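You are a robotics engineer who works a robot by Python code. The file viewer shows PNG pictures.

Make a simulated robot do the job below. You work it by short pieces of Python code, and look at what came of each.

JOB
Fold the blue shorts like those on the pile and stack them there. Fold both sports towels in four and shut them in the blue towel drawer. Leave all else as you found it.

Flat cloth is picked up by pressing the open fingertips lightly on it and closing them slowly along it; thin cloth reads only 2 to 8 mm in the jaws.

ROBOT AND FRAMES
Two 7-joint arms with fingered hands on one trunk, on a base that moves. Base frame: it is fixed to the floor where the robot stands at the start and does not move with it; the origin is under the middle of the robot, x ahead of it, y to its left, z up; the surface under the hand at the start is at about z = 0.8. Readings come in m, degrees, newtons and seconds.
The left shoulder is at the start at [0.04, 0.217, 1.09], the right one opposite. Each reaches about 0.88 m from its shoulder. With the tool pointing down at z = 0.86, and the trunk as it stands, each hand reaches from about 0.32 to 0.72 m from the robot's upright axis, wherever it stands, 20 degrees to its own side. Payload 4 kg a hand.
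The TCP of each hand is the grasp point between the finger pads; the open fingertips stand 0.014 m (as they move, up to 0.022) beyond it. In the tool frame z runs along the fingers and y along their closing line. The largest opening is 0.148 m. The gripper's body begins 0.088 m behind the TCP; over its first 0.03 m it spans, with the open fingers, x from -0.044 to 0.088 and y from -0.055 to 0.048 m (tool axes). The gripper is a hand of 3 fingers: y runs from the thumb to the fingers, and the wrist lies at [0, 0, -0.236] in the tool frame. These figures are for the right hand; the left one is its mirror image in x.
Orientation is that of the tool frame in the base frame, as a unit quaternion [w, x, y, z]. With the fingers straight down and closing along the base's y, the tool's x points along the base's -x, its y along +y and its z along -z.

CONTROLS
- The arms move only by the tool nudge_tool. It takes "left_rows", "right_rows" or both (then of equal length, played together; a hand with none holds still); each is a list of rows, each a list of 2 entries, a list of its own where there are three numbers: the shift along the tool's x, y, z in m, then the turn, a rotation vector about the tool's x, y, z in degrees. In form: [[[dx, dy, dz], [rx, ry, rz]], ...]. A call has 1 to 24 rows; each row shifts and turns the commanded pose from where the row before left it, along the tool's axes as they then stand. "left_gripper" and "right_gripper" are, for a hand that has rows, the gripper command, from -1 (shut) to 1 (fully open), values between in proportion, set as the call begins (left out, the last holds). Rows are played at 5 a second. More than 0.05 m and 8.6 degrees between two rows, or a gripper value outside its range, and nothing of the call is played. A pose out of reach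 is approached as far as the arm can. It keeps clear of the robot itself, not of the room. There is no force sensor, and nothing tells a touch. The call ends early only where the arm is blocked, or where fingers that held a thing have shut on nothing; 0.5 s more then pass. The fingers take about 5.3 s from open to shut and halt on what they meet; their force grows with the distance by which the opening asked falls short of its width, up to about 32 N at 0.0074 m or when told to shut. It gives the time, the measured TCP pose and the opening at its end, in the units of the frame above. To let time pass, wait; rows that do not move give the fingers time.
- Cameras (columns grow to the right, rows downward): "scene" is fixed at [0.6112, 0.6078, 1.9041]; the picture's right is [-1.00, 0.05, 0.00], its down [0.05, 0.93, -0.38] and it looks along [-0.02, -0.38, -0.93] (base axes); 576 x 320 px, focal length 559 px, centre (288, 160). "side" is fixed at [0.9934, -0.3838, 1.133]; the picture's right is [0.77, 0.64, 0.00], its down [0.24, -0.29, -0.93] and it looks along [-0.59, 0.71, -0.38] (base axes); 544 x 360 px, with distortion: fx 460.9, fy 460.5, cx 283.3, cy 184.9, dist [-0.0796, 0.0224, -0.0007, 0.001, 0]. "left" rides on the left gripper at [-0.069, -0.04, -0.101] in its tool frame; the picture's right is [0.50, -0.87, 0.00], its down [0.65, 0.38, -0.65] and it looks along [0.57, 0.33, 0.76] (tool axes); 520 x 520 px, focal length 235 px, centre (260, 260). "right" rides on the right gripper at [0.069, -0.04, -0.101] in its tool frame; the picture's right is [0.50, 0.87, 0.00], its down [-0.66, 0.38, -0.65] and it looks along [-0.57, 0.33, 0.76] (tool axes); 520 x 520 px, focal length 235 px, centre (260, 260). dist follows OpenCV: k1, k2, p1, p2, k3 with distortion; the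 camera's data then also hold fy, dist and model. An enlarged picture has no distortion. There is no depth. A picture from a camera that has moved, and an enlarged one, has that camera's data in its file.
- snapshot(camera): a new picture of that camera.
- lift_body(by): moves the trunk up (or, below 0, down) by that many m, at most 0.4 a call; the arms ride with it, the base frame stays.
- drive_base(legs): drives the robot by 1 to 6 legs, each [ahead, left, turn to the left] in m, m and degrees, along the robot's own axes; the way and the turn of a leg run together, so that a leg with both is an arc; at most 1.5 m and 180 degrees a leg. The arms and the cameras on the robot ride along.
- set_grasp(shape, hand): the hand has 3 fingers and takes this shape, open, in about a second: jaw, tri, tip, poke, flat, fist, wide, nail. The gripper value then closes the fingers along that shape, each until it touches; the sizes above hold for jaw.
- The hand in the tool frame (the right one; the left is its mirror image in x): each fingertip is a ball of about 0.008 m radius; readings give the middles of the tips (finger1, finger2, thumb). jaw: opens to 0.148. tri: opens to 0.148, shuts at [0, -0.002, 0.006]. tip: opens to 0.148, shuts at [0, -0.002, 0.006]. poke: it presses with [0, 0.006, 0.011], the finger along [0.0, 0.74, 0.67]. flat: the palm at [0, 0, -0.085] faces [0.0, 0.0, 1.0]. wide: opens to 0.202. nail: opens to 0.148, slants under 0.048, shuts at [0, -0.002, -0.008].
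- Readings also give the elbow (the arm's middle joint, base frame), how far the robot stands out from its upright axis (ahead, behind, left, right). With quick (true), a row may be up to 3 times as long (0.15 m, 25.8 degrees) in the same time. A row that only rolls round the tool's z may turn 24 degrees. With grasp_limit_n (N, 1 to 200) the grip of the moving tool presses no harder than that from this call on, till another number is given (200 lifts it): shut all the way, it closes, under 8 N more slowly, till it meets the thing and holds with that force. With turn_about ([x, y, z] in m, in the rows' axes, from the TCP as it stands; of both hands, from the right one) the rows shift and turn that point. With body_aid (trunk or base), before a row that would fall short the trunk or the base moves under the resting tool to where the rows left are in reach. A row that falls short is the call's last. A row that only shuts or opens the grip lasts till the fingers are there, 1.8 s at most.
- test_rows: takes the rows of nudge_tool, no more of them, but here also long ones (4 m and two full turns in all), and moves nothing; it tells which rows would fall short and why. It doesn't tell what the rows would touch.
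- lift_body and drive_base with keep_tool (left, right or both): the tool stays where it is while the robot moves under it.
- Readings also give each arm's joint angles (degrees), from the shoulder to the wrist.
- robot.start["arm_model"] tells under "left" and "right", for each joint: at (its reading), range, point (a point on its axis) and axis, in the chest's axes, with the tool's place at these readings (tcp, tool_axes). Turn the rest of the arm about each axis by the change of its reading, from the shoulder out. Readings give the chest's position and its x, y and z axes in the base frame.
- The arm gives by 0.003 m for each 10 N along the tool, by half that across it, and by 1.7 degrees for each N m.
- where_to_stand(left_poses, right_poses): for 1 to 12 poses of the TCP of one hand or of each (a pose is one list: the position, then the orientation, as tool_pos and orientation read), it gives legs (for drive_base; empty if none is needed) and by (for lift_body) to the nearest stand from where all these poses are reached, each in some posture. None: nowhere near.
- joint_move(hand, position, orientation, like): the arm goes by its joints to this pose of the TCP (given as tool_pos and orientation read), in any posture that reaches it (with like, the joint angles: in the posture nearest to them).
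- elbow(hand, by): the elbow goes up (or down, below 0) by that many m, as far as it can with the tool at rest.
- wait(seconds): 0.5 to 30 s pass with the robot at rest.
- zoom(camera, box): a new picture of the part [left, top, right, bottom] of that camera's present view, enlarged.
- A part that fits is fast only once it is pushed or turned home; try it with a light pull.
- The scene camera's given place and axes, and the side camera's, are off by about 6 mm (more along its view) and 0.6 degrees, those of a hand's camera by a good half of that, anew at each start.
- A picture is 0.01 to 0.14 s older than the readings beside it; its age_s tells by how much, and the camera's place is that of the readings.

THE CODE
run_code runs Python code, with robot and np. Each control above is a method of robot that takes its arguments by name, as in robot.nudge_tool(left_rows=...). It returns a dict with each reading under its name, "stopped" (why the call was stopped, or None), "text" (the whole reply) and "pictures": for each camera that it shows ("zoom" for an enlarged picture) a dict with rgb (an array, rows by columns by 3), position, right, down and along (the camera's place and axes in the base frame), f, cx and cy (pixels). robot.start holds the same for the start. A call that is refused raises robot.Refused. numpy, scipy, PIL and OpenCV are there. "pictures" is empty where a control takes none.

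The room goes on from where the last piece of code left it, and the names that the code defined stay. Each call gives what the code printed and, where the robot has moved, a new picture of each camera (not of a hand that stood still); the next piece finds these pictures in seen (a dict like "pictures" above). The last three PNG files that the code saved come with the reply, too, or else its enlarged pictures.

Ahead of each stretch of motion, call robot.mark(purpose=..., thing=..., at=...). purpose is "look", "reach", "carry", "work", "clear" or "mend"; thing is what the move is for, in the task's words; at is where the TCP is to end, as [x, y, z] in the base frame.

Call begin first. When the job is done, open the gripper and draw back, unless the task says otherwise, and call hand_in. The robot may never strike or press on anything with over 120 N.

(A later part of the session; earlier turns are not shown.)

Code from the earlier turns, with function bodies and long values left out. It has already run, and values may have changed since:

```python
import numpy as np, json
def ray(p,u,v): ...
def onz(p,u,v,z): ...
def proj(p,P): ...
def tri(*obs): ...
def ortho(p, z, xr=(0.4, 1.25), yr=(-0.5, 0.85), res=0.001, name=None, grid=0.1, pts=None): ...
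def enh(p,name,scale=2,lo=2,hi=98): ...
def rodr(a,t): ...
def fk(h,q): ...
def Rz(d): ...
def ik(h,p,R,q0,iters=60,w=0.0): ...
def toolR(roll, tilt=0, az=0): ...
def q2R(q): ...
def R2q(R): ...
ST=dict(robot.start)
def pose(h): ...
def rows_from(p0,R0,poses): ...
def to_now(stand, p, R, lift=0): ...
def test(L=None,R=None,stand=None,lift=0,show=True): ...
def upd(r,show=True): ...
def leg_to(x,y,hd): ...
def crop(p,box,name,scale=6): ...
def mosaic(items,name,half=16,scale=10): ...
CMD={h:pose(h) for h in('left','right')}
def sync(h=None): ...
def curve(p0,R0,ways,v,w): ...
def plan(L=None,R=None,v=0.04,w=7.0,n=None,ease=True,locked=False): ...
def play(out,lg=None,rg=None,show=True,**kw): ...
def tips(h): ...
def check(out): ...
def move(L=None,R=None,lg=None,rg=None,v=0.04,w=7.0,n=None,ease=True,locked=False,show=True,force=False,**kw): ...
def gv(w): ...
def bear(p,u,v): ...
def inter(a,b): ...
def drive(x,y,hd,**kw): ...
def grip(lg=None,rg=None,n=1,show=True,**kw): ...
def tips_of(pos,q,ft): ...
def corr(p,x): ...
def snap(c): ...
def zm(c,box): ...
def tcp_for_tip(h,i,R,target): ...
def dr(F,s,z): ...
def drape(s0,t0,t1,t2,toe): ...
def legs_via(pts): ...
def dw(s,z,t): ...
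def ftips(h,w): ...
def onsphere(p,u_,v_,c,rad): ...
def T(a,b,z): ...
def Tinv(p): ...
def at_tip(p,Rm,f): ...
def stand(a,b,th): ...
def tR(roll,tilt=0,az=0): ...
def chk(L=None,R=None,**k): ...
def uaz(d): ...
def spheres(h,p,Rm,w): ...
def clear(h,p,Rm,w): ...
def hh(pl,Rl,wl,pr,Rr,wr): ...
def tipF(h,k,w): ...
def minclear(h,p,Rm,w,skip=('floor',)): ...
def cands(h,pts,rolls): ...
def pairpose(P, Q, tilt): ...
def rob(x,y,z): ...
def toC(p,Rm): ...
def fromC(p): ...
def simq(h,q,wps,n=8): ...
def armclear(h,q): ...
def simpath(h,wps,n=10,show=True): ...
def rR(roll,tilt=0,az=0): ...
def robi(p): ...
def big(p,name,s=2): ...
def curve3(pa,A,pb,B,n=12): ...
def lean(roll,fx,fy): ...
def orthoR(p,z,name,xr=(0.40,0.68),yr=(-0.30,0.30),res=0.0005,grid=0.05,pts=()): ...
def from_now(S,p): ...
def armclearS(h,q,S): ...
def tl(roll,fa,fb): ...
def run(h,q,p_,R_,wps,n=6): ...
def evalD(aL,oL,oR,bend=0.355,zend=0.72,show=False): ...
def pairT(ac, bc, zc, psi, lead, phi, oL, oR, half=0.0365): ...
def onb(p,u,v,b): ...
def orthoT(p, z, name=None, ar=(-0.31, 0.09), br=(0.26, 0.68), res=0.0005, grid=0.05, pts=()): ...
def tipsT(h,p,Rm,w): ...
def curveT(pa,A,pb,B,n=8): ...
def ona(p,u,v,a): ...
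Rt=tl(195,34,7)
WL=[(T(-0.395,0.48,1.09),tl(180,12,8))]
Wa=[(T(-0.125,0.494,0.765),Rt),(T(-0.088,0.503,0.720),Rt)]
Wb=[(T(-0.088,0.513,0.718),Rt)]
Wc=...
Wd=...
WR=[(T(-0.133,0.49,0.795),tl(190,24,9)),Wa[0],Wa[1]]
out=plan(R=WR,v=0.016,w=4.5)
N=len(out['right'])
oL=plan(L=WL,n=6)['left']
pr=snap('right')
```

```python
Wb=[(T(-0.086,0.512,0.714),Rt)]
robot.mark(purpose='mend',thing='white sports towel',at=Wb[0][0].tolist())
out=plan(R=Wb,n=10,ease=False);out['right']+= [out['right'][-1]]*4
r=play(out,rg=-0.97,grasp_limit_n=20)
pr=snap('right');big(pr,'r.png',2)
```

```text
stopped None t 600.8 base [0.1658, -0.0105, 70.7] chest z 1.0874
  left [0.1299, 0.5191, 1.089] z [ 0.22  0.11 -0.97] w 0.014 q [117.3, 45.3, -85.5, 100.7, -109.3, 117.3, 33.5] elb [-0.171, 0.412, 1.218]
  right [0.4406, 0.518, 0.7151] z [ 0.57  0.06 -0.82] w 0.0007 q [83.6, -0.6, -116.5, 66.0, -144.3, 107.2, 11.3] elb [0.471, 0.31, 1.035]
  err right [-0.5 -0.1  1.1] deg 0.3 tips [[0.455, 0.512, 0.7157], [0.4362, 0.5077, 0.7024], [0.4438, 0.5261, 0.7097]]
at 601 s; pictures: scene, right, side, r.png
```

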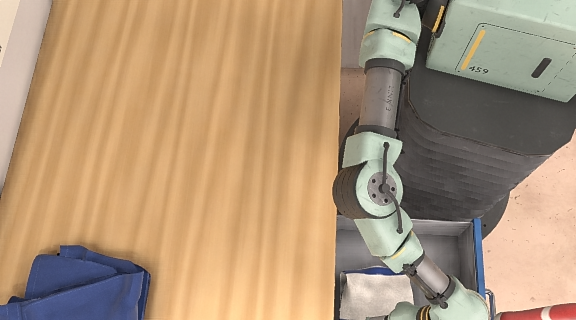

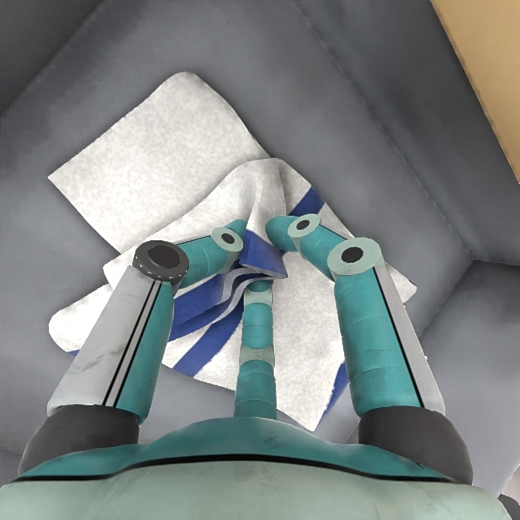

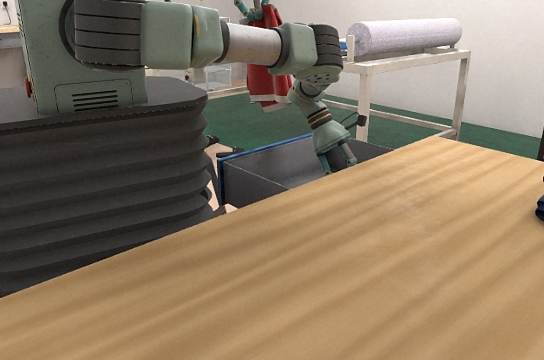

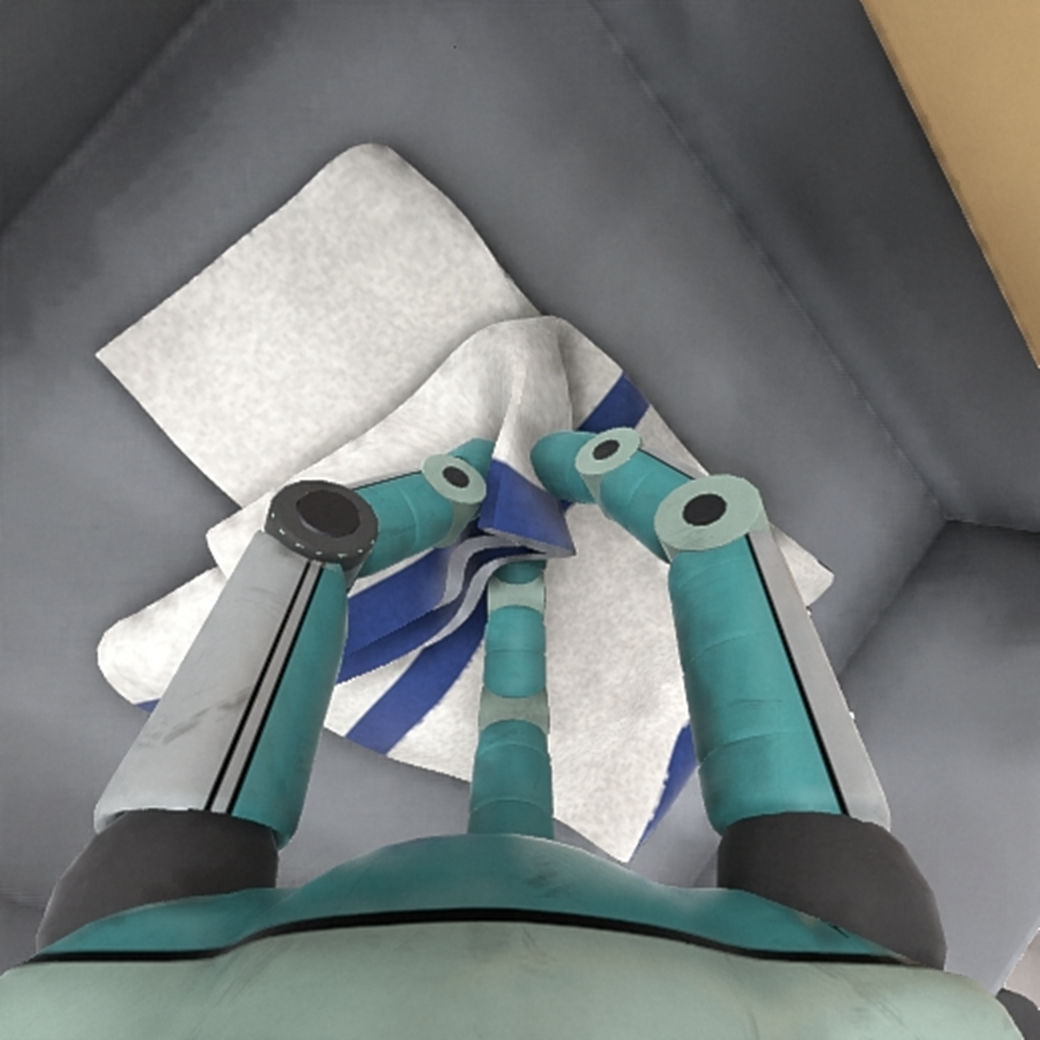

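```python
robot.mark(purpose='mend',thing='white sports towel',at=Wc[-1][0].tolist())
r=move(R=Wc,v=0.024,w=5)
pr=snap('right');big(pr,'r.png',2);pd=snap('side')
uv=proj(pd,T(-0.12,0.36,0.88));z3=zm('side',[int(uv[0])-135,max(0,int(uv[1])-100),int(uv[0])+135,int(uv[1])+80]);big(z3,'z3.png',2)
z2=zm('scene',[330,200,510,320]);big(z2,'z2.png',2)
```

```text
stopped None t 605.0 base [0.1658, -0.0105, 70.7] chest z 1.0877
  left [0.1305, 0.5187, 1.0892] z [ 0.22  0.11 -0.97] w 0.014 q [117.2, 45.3, -85.5, 100.6, -109.3, 117.2, 33.4] elb [-0.171, 0.413, 1.218]
  right [0.3976, 0.3287, 1.0651] z [-0.07  0.18 -0.98] w 0.0007 q [110.0, 35.1, -71.8, 119.1, -111.8, 123.1, 33.4] elb [0.654, 0.175, 1.205]
  err right [ 0.1 -0.9  0.1] deg 0.3 tips [[0.4075, 0.3221, 1.0559], [0.3856, 0.3231, 1.0582], [0.3986, 0.3374, 1.0598]]
at 606 s; pictures: scene, right, side, r.png, z3.png, z2.png
```

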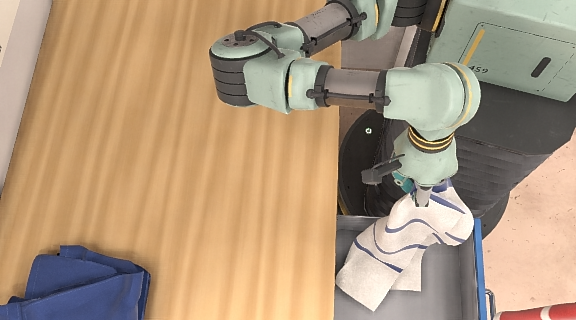

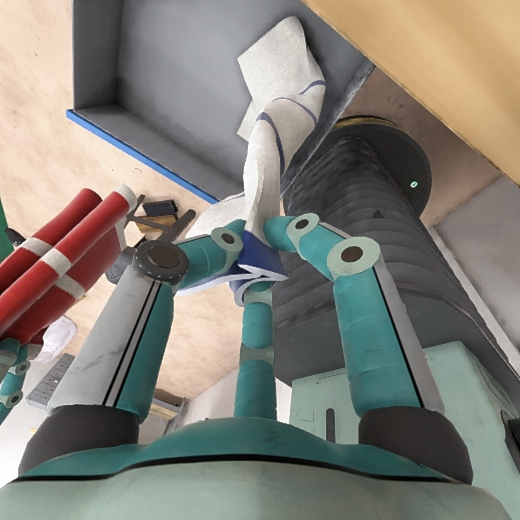

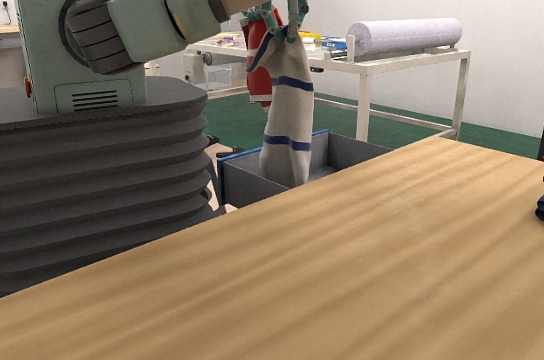

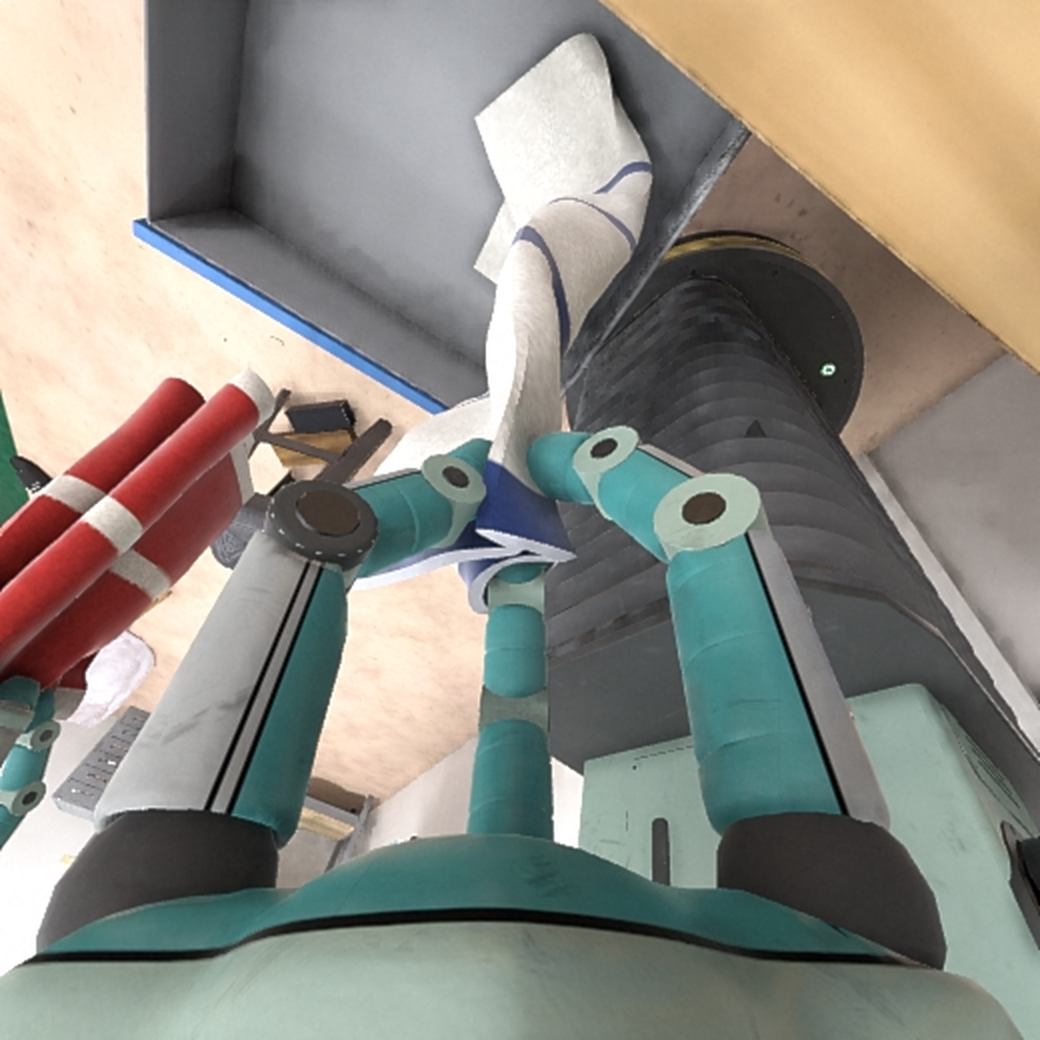

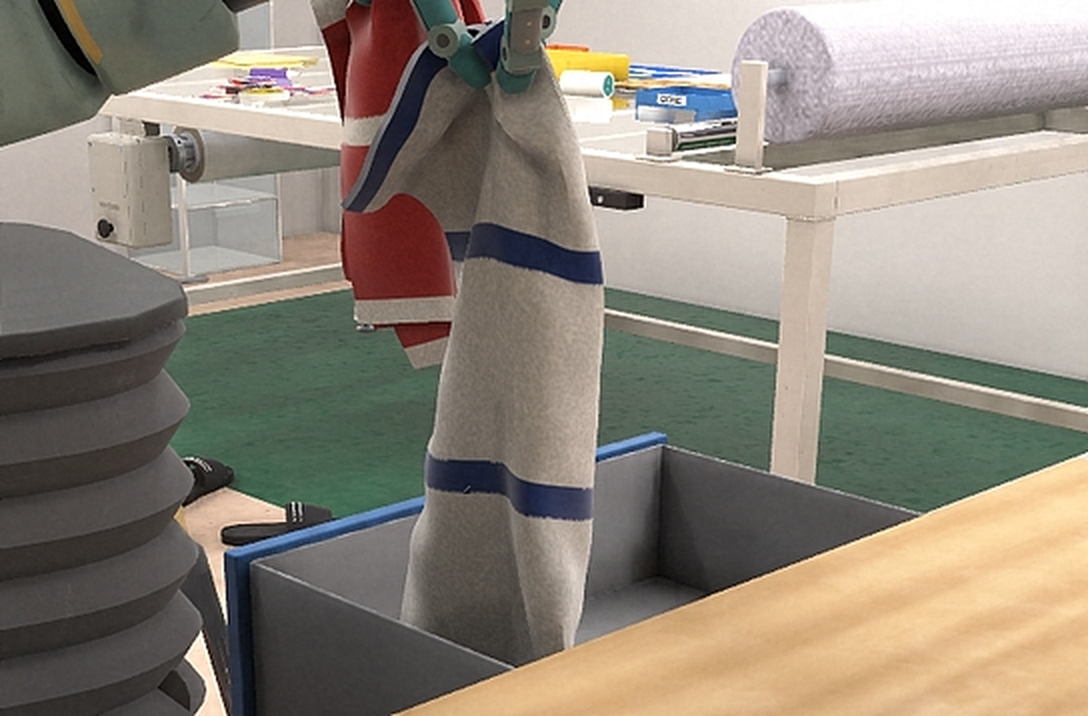

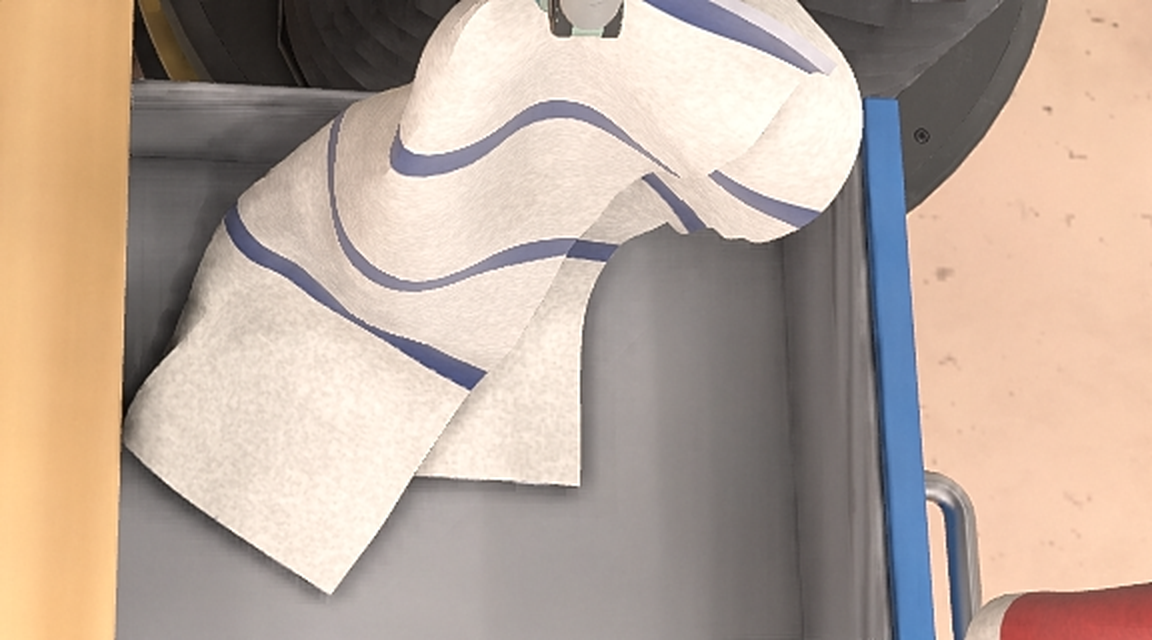

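```python
W=[(T(-0.11,0.335,1.13),tl(180,-5,11)),(T(-0.11,0.345,1.19),tl(180,-5,14))]
robot.mark(purpose='mend',thing='white sports towel',at=W[-1][0].tolist())
print(simpath('right',W))
r=move(R=W,v=0.024,w=5)
pr=snap('right');big(pr,'r.png',2);pd=snap('side')
uv=proj(pd,T(-0.12,0.36,0.93));z3=zm('side',[int(uv[0])-135,max(0,int(uv[1])-100),int(uv[0])+135,int(uv[1])+80]);big(z3,'z3.png',2)
z2=zm('scene',[330,170,510,290]);big(z2,'z2.png',2)
```

```text
right [118.0, 32.0, -74.0, 107.0, -110.0, 127.0, 24.0] 0.0 elbow [0.144, 0.185, 1.248]
   right [126.0, 30.0, -76.0, 98.0, -110.0, 131.0, 16.0] 0.0003 elbow [0.128, 0.171, 1.287]
  min clear {'table': 0.319, 'front': 0.504, 'near': 0.387, 'far': 0.572, 'wall': 0.601}
0.319
stopped None t 608.5 base [0.1658, -0.0105, 70.7] chest z 1.0877
  left [0.1305, 0.5188, 1.0891] z [ 0.22  0.11 -0.97] w 0.014 q [117.2, 45.3, -85.5, 100.6, -109.3, 117.2, 33.4] elb [-0.171, 0.413, 1.218]
  right [0.4001, 0.3533, 1.1901] z [-0.06  0.25 -0.97] w 0.0007 q [126.3, 30.6, -75.6, 98.8, -109.3, 130.4, 16.7] elb [0.62, 0.153, 1.289]
  err right [ 0.1 -1.2  0.1] deg 0.2 tips [[0.4101, 0.3474, 1.1806], [0.3882, 0.3482, 1.1827], [0.4011, 0.3623, 1.1854]]
at 609 s; pictures: scene, right, side, r.png, z3.png, z2.png
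```

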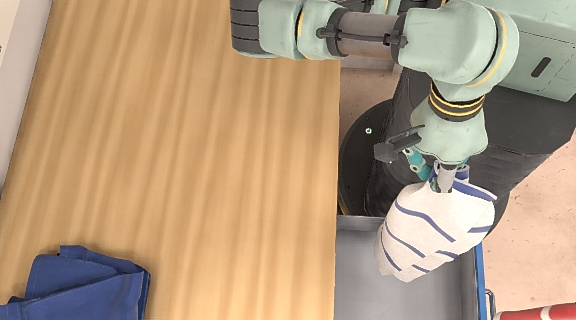

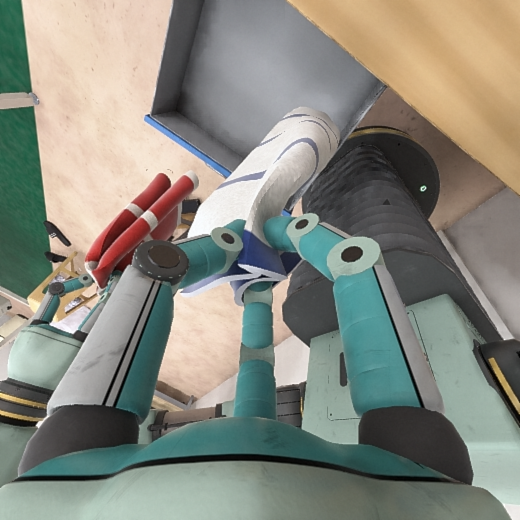

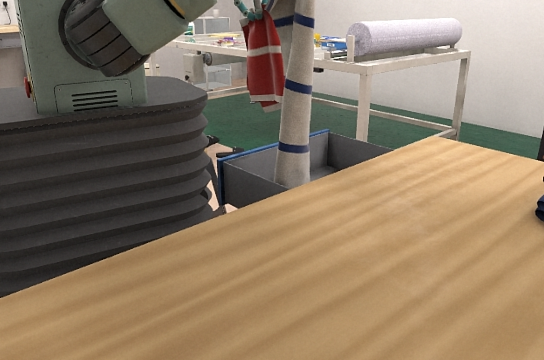

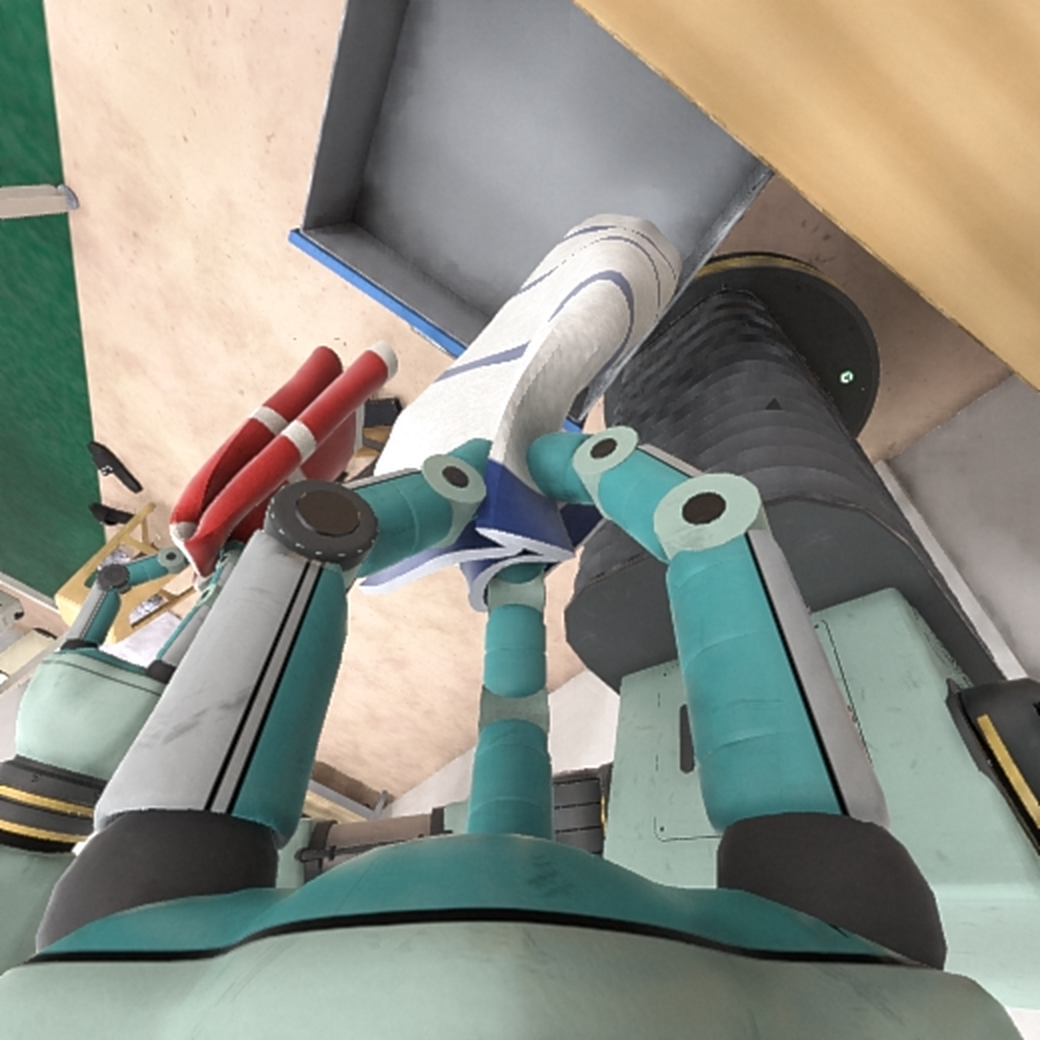

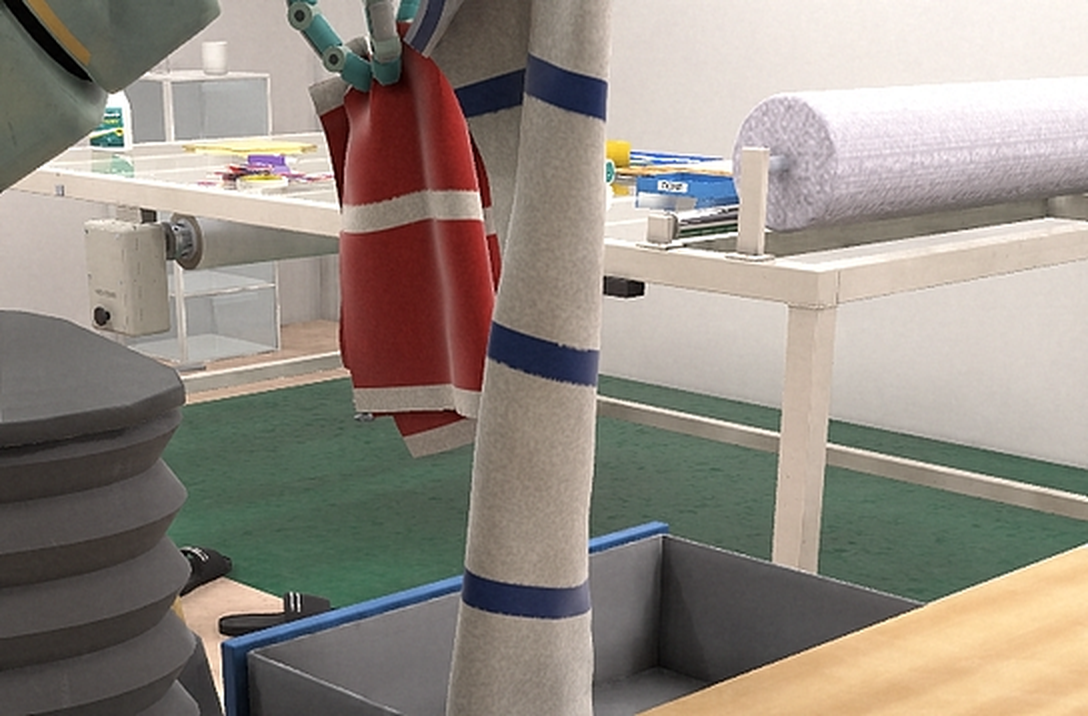

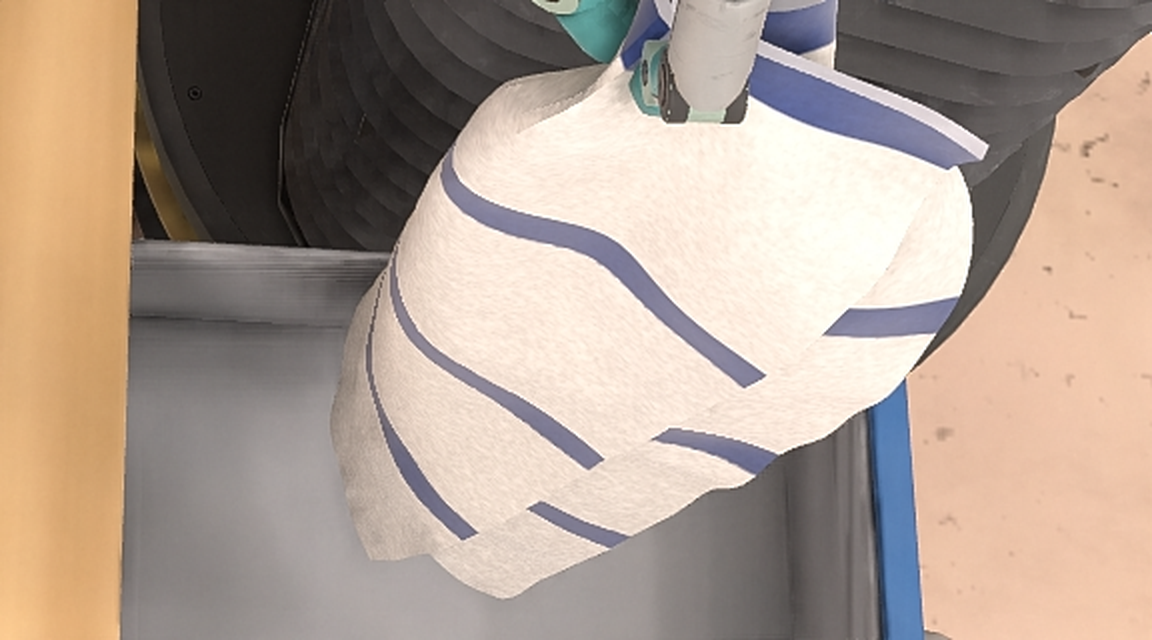

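```python
def simS(h,S,q,p0,R0,wps,show=True):
    # world waypoints as seen from stand S
    w2=[to_now(S,*w) for w in wps];p_,R_=to_now(S,p0,R0)
    Q,em=run(h,np.array(q,float),p_,R_,w2)
    if show:
        for q_,w in zip(Q,wps): print('  ',h,Tinv(w[0]).round(3).tolist(),q_.round(0).tolist(),'clr %.3f'%armclearS(h,q_,S)[0])
        print('   em',round(em,4))
    return Q,em
S28=stand(-0.306,-0.042,28)
PL=[(T(-0.55,0.50,1.10),tl(138.6,20,5))];PR=[(T(-0.116,0.453,1.16),tl(140,5,20))]
print(simpath('left',PL),simpath('right',PR))
qL=run('left',np.array(ST['left_joint angles']),*CMD['left'],PL)[0][-1];qR=run('right',np.array(ST['right_joint angles']),*CMD['right'],PR)[0][-1]
pL=from_now(S28,PL[0][0]);pR=from_now(S28,PR[0][0]);dR=Rz(28-76.6)
print(Tinv(pL),Tinv(pR))
WR=[(T(0.21,0.08,1.06),tl(60,10,0)),(T(0.245,0.0,0.94),tl(35,3,0)),(T(0.275,-0.07,0.865),tl(25,0,0)),(T(0.285,-0.10,0.84),tl(25,0,0))]
simS('right',S28,qR,pR,dR@PR[0][1],WR)
WLr=[(T(-0.06,0.52,0.985),tl(90,15,-12)),(T(0.0,0.52,0.95),tl(90,15,-10)),(T(0.10,0.52,0.89),tl(90,20,-5)),(T(0.2,0.52,0.855),tl(90,30,0)),(T(0.245,0.52,0.85),tl(90,35,0))]
simS('left',S28,qL,pL,dR@PL[0][1],WLr);
```

```text
left [123.0, 63.0, -94.0, 89.0, -105.0, 122.0, -38.0] 0.0002 elbow [-0.775, 0.278, 1.192]
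  min clear {'table': 0.635, 'front': 0.472, 'near': 0.485, 'far': 0.551, 'wall': 0.705}
   right [121.0, 19.0, -82.0, 86.0, -126.0, 128.0, 49.0] 0.0 elbow [0.074, 0.22, 1.276]
  min clear {'table': 0.364, 'front': 0.506, 'near': 0.423, 'far': 0.597, 'wall': 0.604}
0.472 0.364
[-0.06104464  0.49992481  1.1       ] [0.19070949 0.14329495 1.16      ]
   right [0.21, 0.08, 1.06] [111.0, 27.0, -83.0, 93.0, -130.0, 134.0, 75.0] clr 0.322
   right [0.245, -0.0, 0.94] [93.0, 42.0, -78.0, 101.0, -135.0, 129.0, 96.0] clr 0.242
   right [0.275, -0.07, 0.865] [82.0, 51.0, -76.0, 100.0, -136.0, 122.0, 99.0] clr 0.193
   right [0.285, -0.1, 0.84] [79.0, 55.0, -76.0, 100.0, -135.0, 118.0, 97.0] clr 0.182
   em 0.0001
   left [-0.06, 0.52, 0.985] [110.0, 68.0, -95.0, 94.0, -103.0, 107.0, -34.0] clr 0.310
   left [-0.0, 0.52, 0.95] [104.0, 60.0, -95.0, 89.0, -104.0, 99.0, -30.0] clr 0.296
   left [0.1, 0.52, 0.89] [94.0, 49.0, -93.0, 79.0, -107.0, 84.0, -23.0] clr 0.251
   left [0.2, 0.52, 0.855] [87.0, 38.0, -89.0, 66.0, -111.0, 68.0, -18.0] clr 0.199
   left [0.245, 0.52, 0.85] [84.0, 32.0, -86.0, 56.0, -109.0, 62.0, -22.0] clr 0.183
   em 0.0003
at 609 s; pictures: none, as the robot has not moved
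```

```python
robot.mark(purpose='mend',thing='sports towels',at=PR[0][0].tolist())
r=move(L=PL,R=PR,v=0.02,w=5)
pr=snap('right');big(pr,'r.png',2);ps=snap('scene');big(ps,'s.png',2)
```

```text
stopped None t 612.0 base [0.1658, -0.0105, 70.7] chest z 1.0876
  left [-0.0219, 0.5545, 1.099] z [ 0.34  0.05 -0.94] w 0.014 q [123.4, 63.4, -93.1, 90.1, -105.5, 122.5, -36.9] elb [-0.27, 0.355, 1.192]
  right [0.4052, 0.4614, 1.1597] z [ 0.12  0.33 -0.94] w 0.0007 q [121.4, 20.3, -81.1, 87.1, -127.0, 129.0, 49.0] elb [0.573, 0.209, 1.276]
  err left [-0.2  0.6 -1. ] deg 0.4 tips [[-0.0264, 0.5537, 1.0923], [-0.0119, 0.5408, 1.0966], [-0.0082, 0.5657, 1.0985]]
  err right [ 0.  -1.1 -0.3] deg 0.3 tips [[0.4097, 0.4514, 1.1496], [0.3924, 0.4645, 1.1518], [0.4118, 0.4682, 1.1558]]
at 613 s; pictures: scene, right, left, side, r.png, s.png
```

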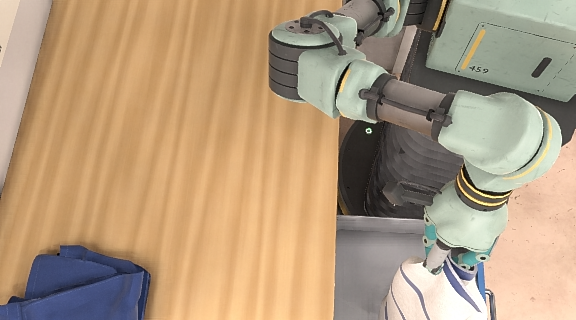

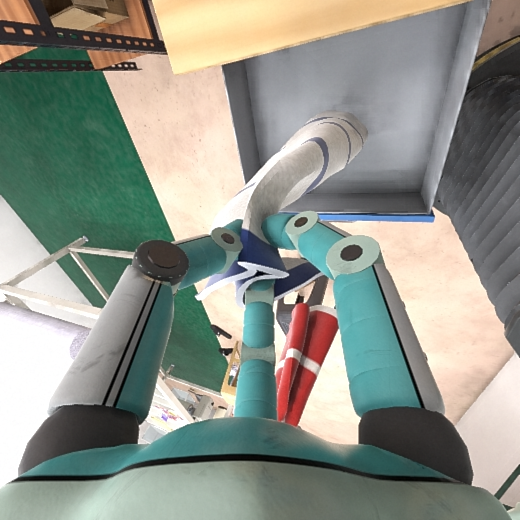

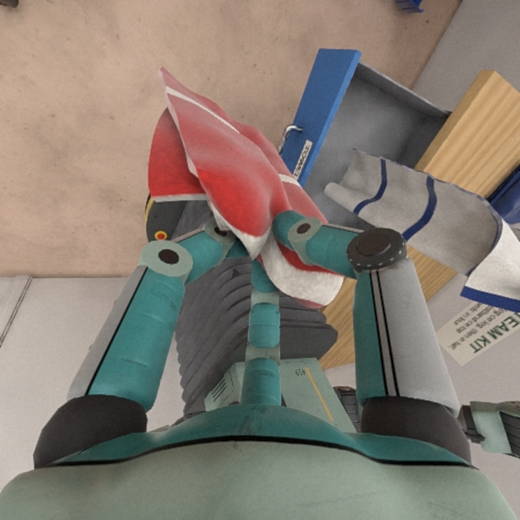

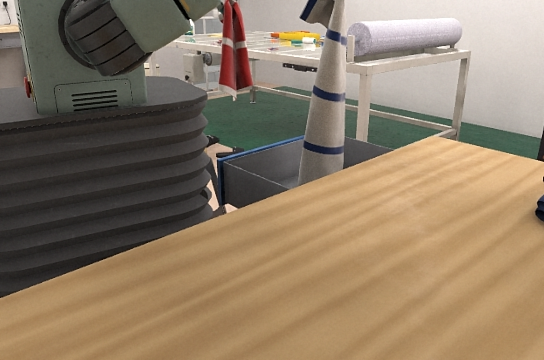

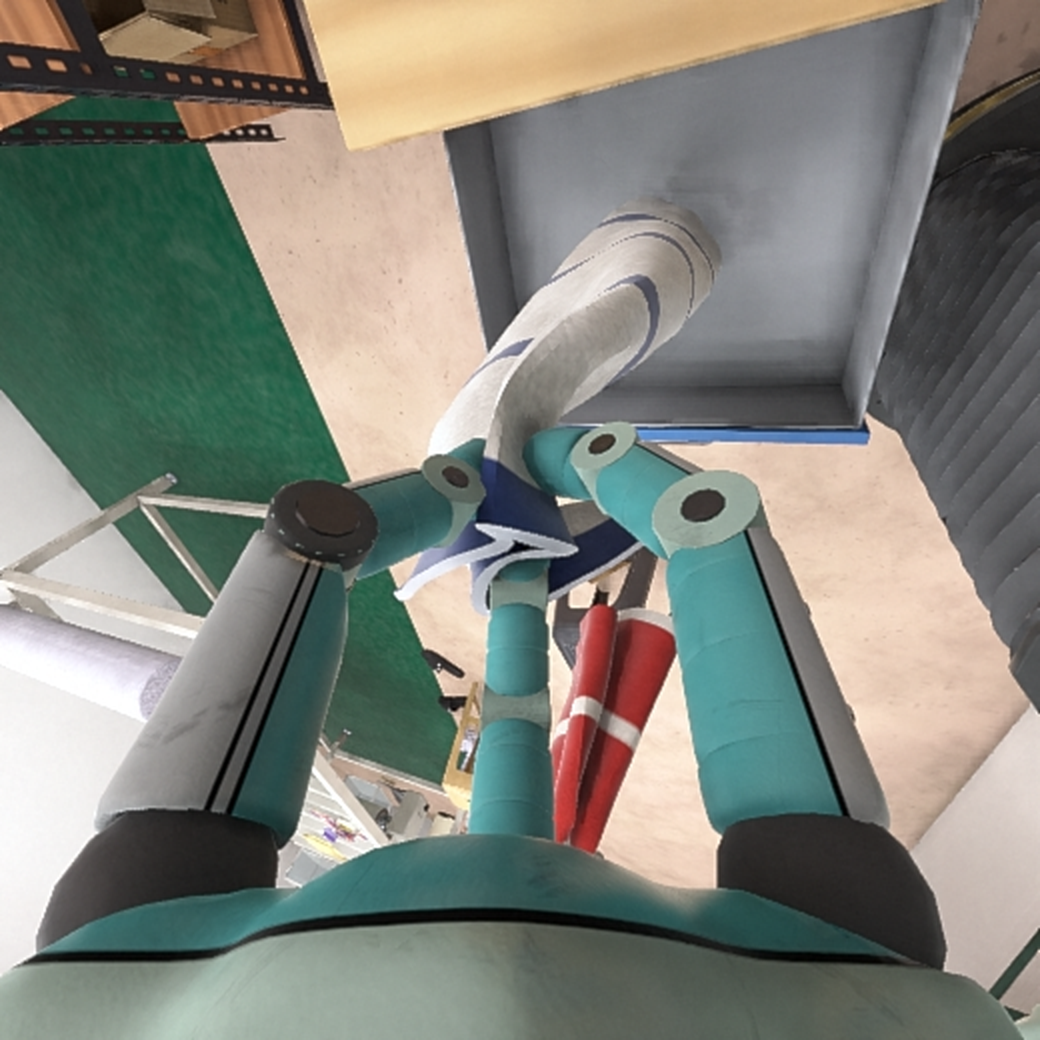

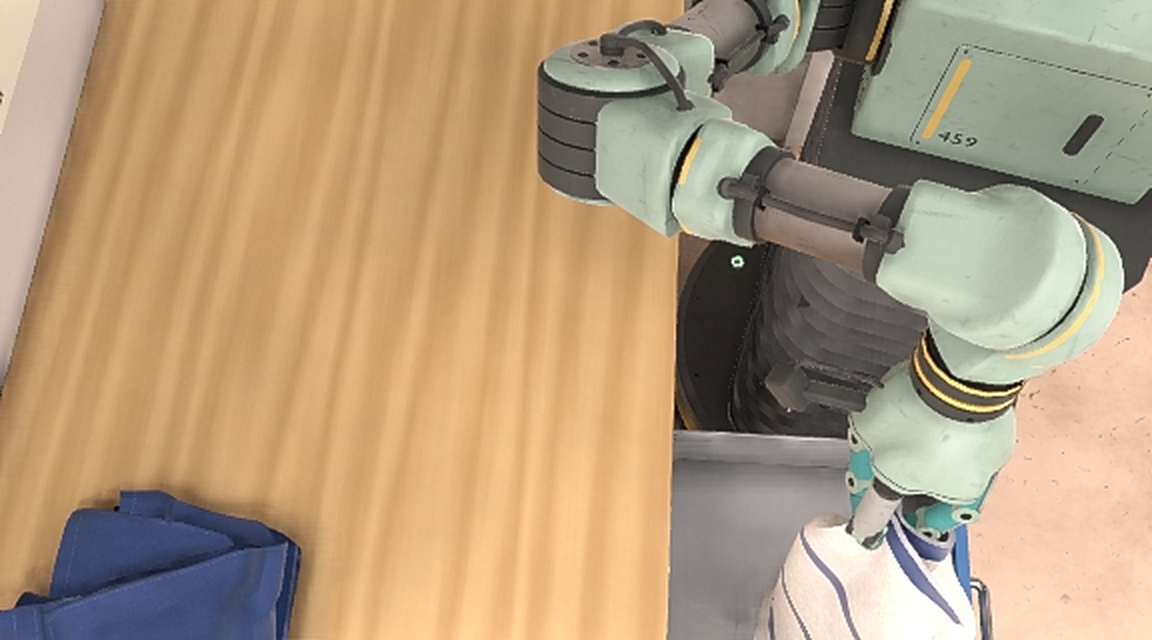

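```python
robot.mark(purpose='mend',thing='white sports towel',at=pR.tolist())
r=drive(*S28)
print(Tinv(pose('left')[0]),Tinv(pose('right')[0]))
ps=snap('scene');big(ps,'s.png',2);pd=snap('side');big(pd,'d.png',2)
```

```text
stopped None t 615.1 base [0.1656, -0.0046, 21.8] chest z 1.0876
  left [0.4642, 0.5033, 1.0993] z [ 0.27 -0.23 -0.94] w 0.014 q [123.4, 63.6, -93.0, 90.0, -105.2, 122.4, -37.4] elb [0.15, 0.559, 1.191]
  right [0.6758, 0.1207, 1.1597] z [ 0.33  0.13 -0.94] w 0.0004 q [121.3, 20.2, -81.1, 87.0, -127.0, 128.9, 49.0] elb [0.597, -0.172, 1.276]
[-0.06148357  0.49962656  1.0993    ] [0.18832397 0.14080416 1.1597    ]
at 615 s; pictures: scene, right, left, side, s.png, d.png
```

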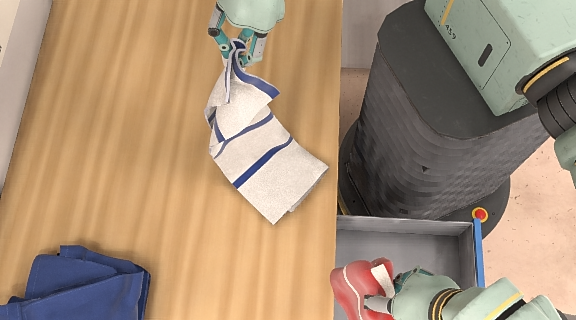

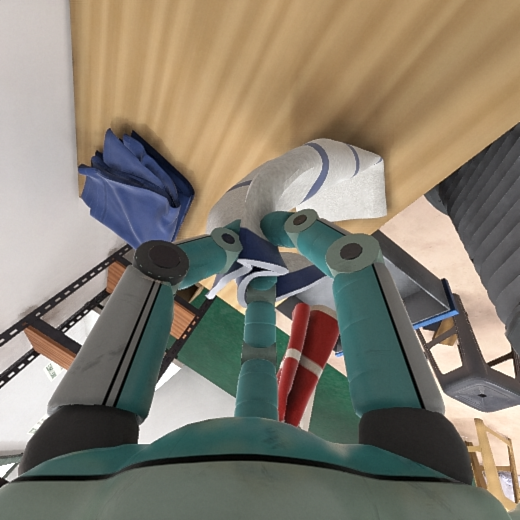

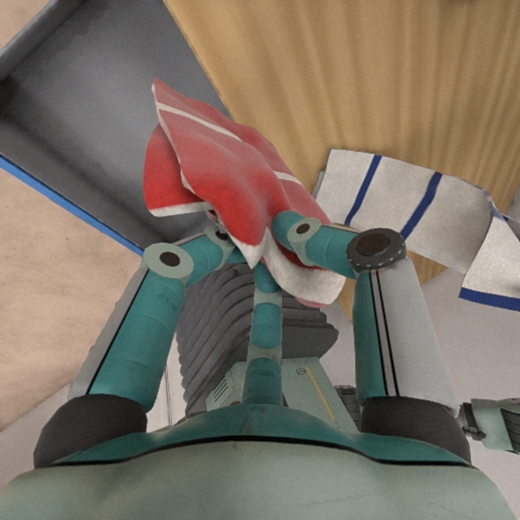

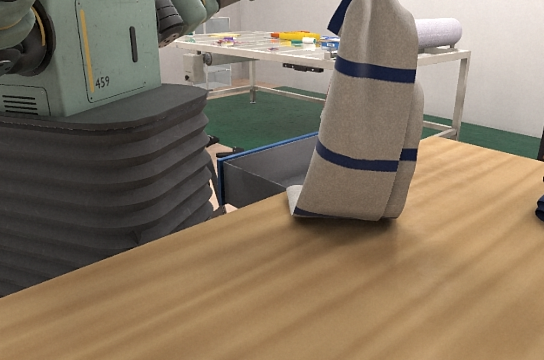

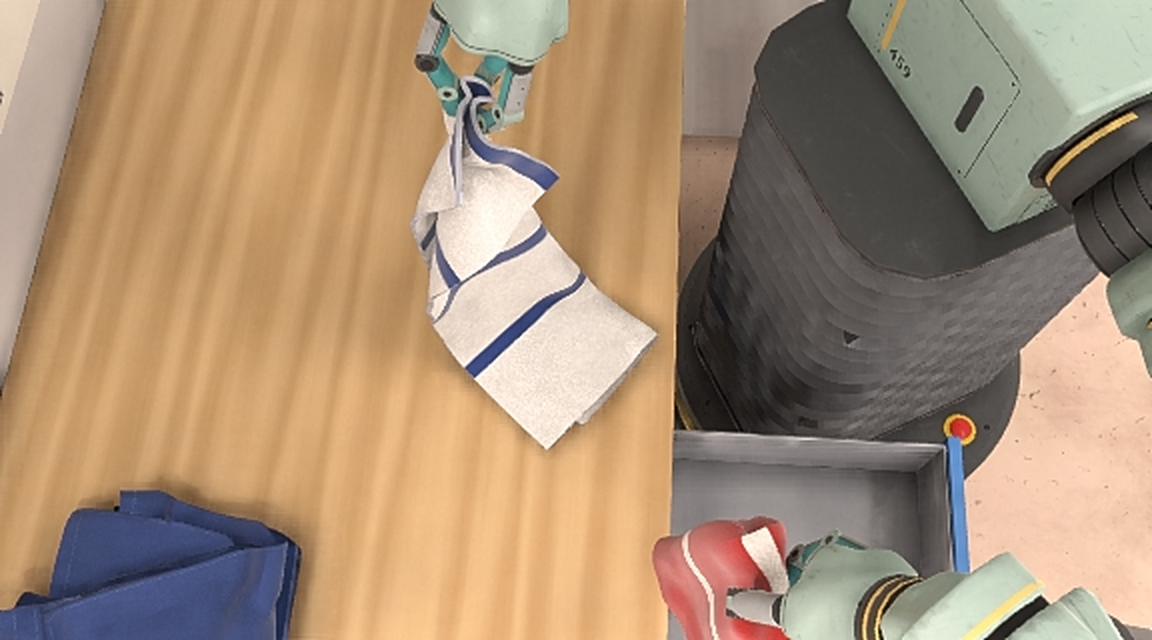

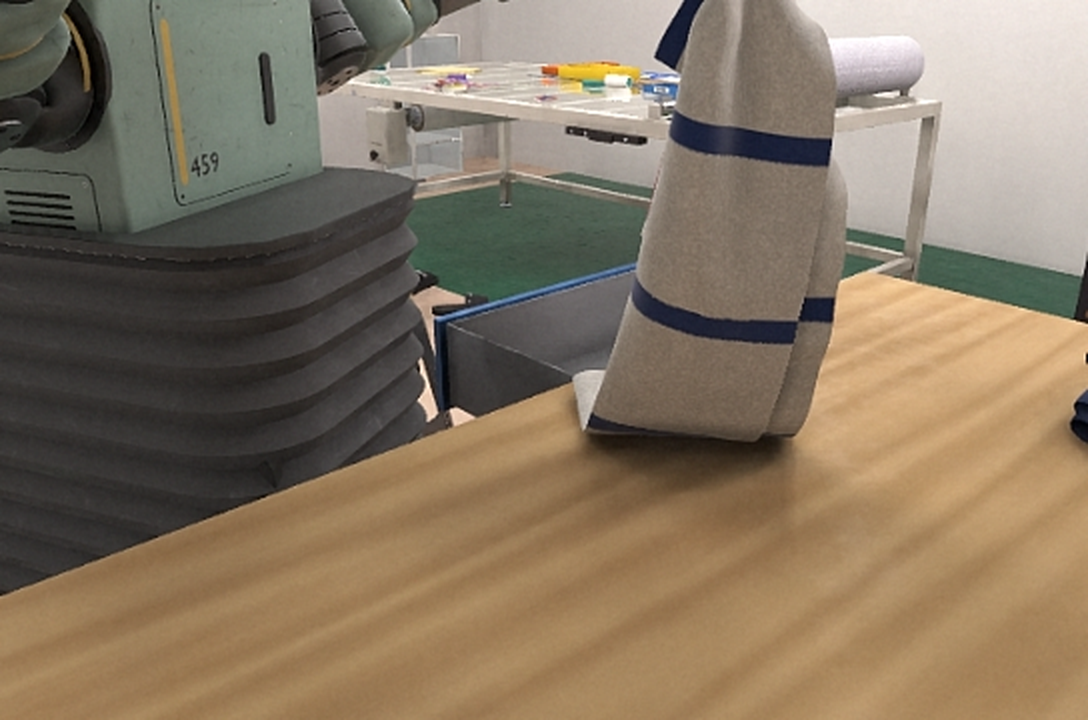

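```python
def orthoB(p,z,name,ar=(-0.02,0.46),br=(-0.22,0.42),res=0.0006,pts=()): return orthoT(p,z,name,ar=ar,br=br,res=res,pts=pts)
orthoB(ps,0.808,'o1.png')
WR=[(T(0.21,0.085,1.07),tl(55,10,0)),(T(0.245,0.0,0.96),tl(25,3,0)),(T(0.27,-0.06,0.905),tl(14,0,0))]
print(simpath('right',WR))
robot.mark(purpose='mend',thing='white sports towel',at=T(0.285,-0.11,0.84).tolist())
r=move(R=WR,v=0.024,w=5.5)
ps=snap('scene');big(ps,'s.png',2);pd=snap('side');big(pd,'d.png',2)
```

```text
right [111.0, 26.0, -82.0, 91.0, -132.0, 136.0, 77.0] 0.0 elbow [0.172, -0.181, 1.215]
   right [94.0, 41.0, -76.0, 99.0, -137.0, 134.0, 102.0] 0.0 elbow [0.191, -0.265, 1.116]
   right [86.0, 49.0, -74.0, 99.0, -138.0, 130.0, 106.0] 0.0002 elbow [0.181, -0.317, 1.077]
  min clear {'table': 0.209, 'front': 0.652, 'near': 0.475, 'far': 0.722, 'wall': 0.17}
0.17
stopped None t 619.5 base [0.1656, -0.0046, 21.9] chest z 1.0885
  left [0.4638, 0.503, 1.0995] z [ 0.27 -0.23 -0.94] w 0.014 q [123.2, 63.7, -93.0, 90.1, -105.2, 122.2, -37.3] elb [0.149, 0.559, 1.191]
  right [0.7363, -0.0876, 0.9048] z [-0. -0. -1.] w 0.0004 q [85.7, 49.6, -73.5, 99.9, -137.9, 130.3, 106.3] elb [0.62, -0.336, 1.079]
  err right [-0.1 -0.2 -0.2] deg 0.3 tips [[0.7211, -0.0868, 0.8984], [0.7395, -0.0768, 0.899], [0.7379, -0.0944, 0.8979]]
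at 620 s; pictures: scene, right, side, o1.png, s.png, d.png
```

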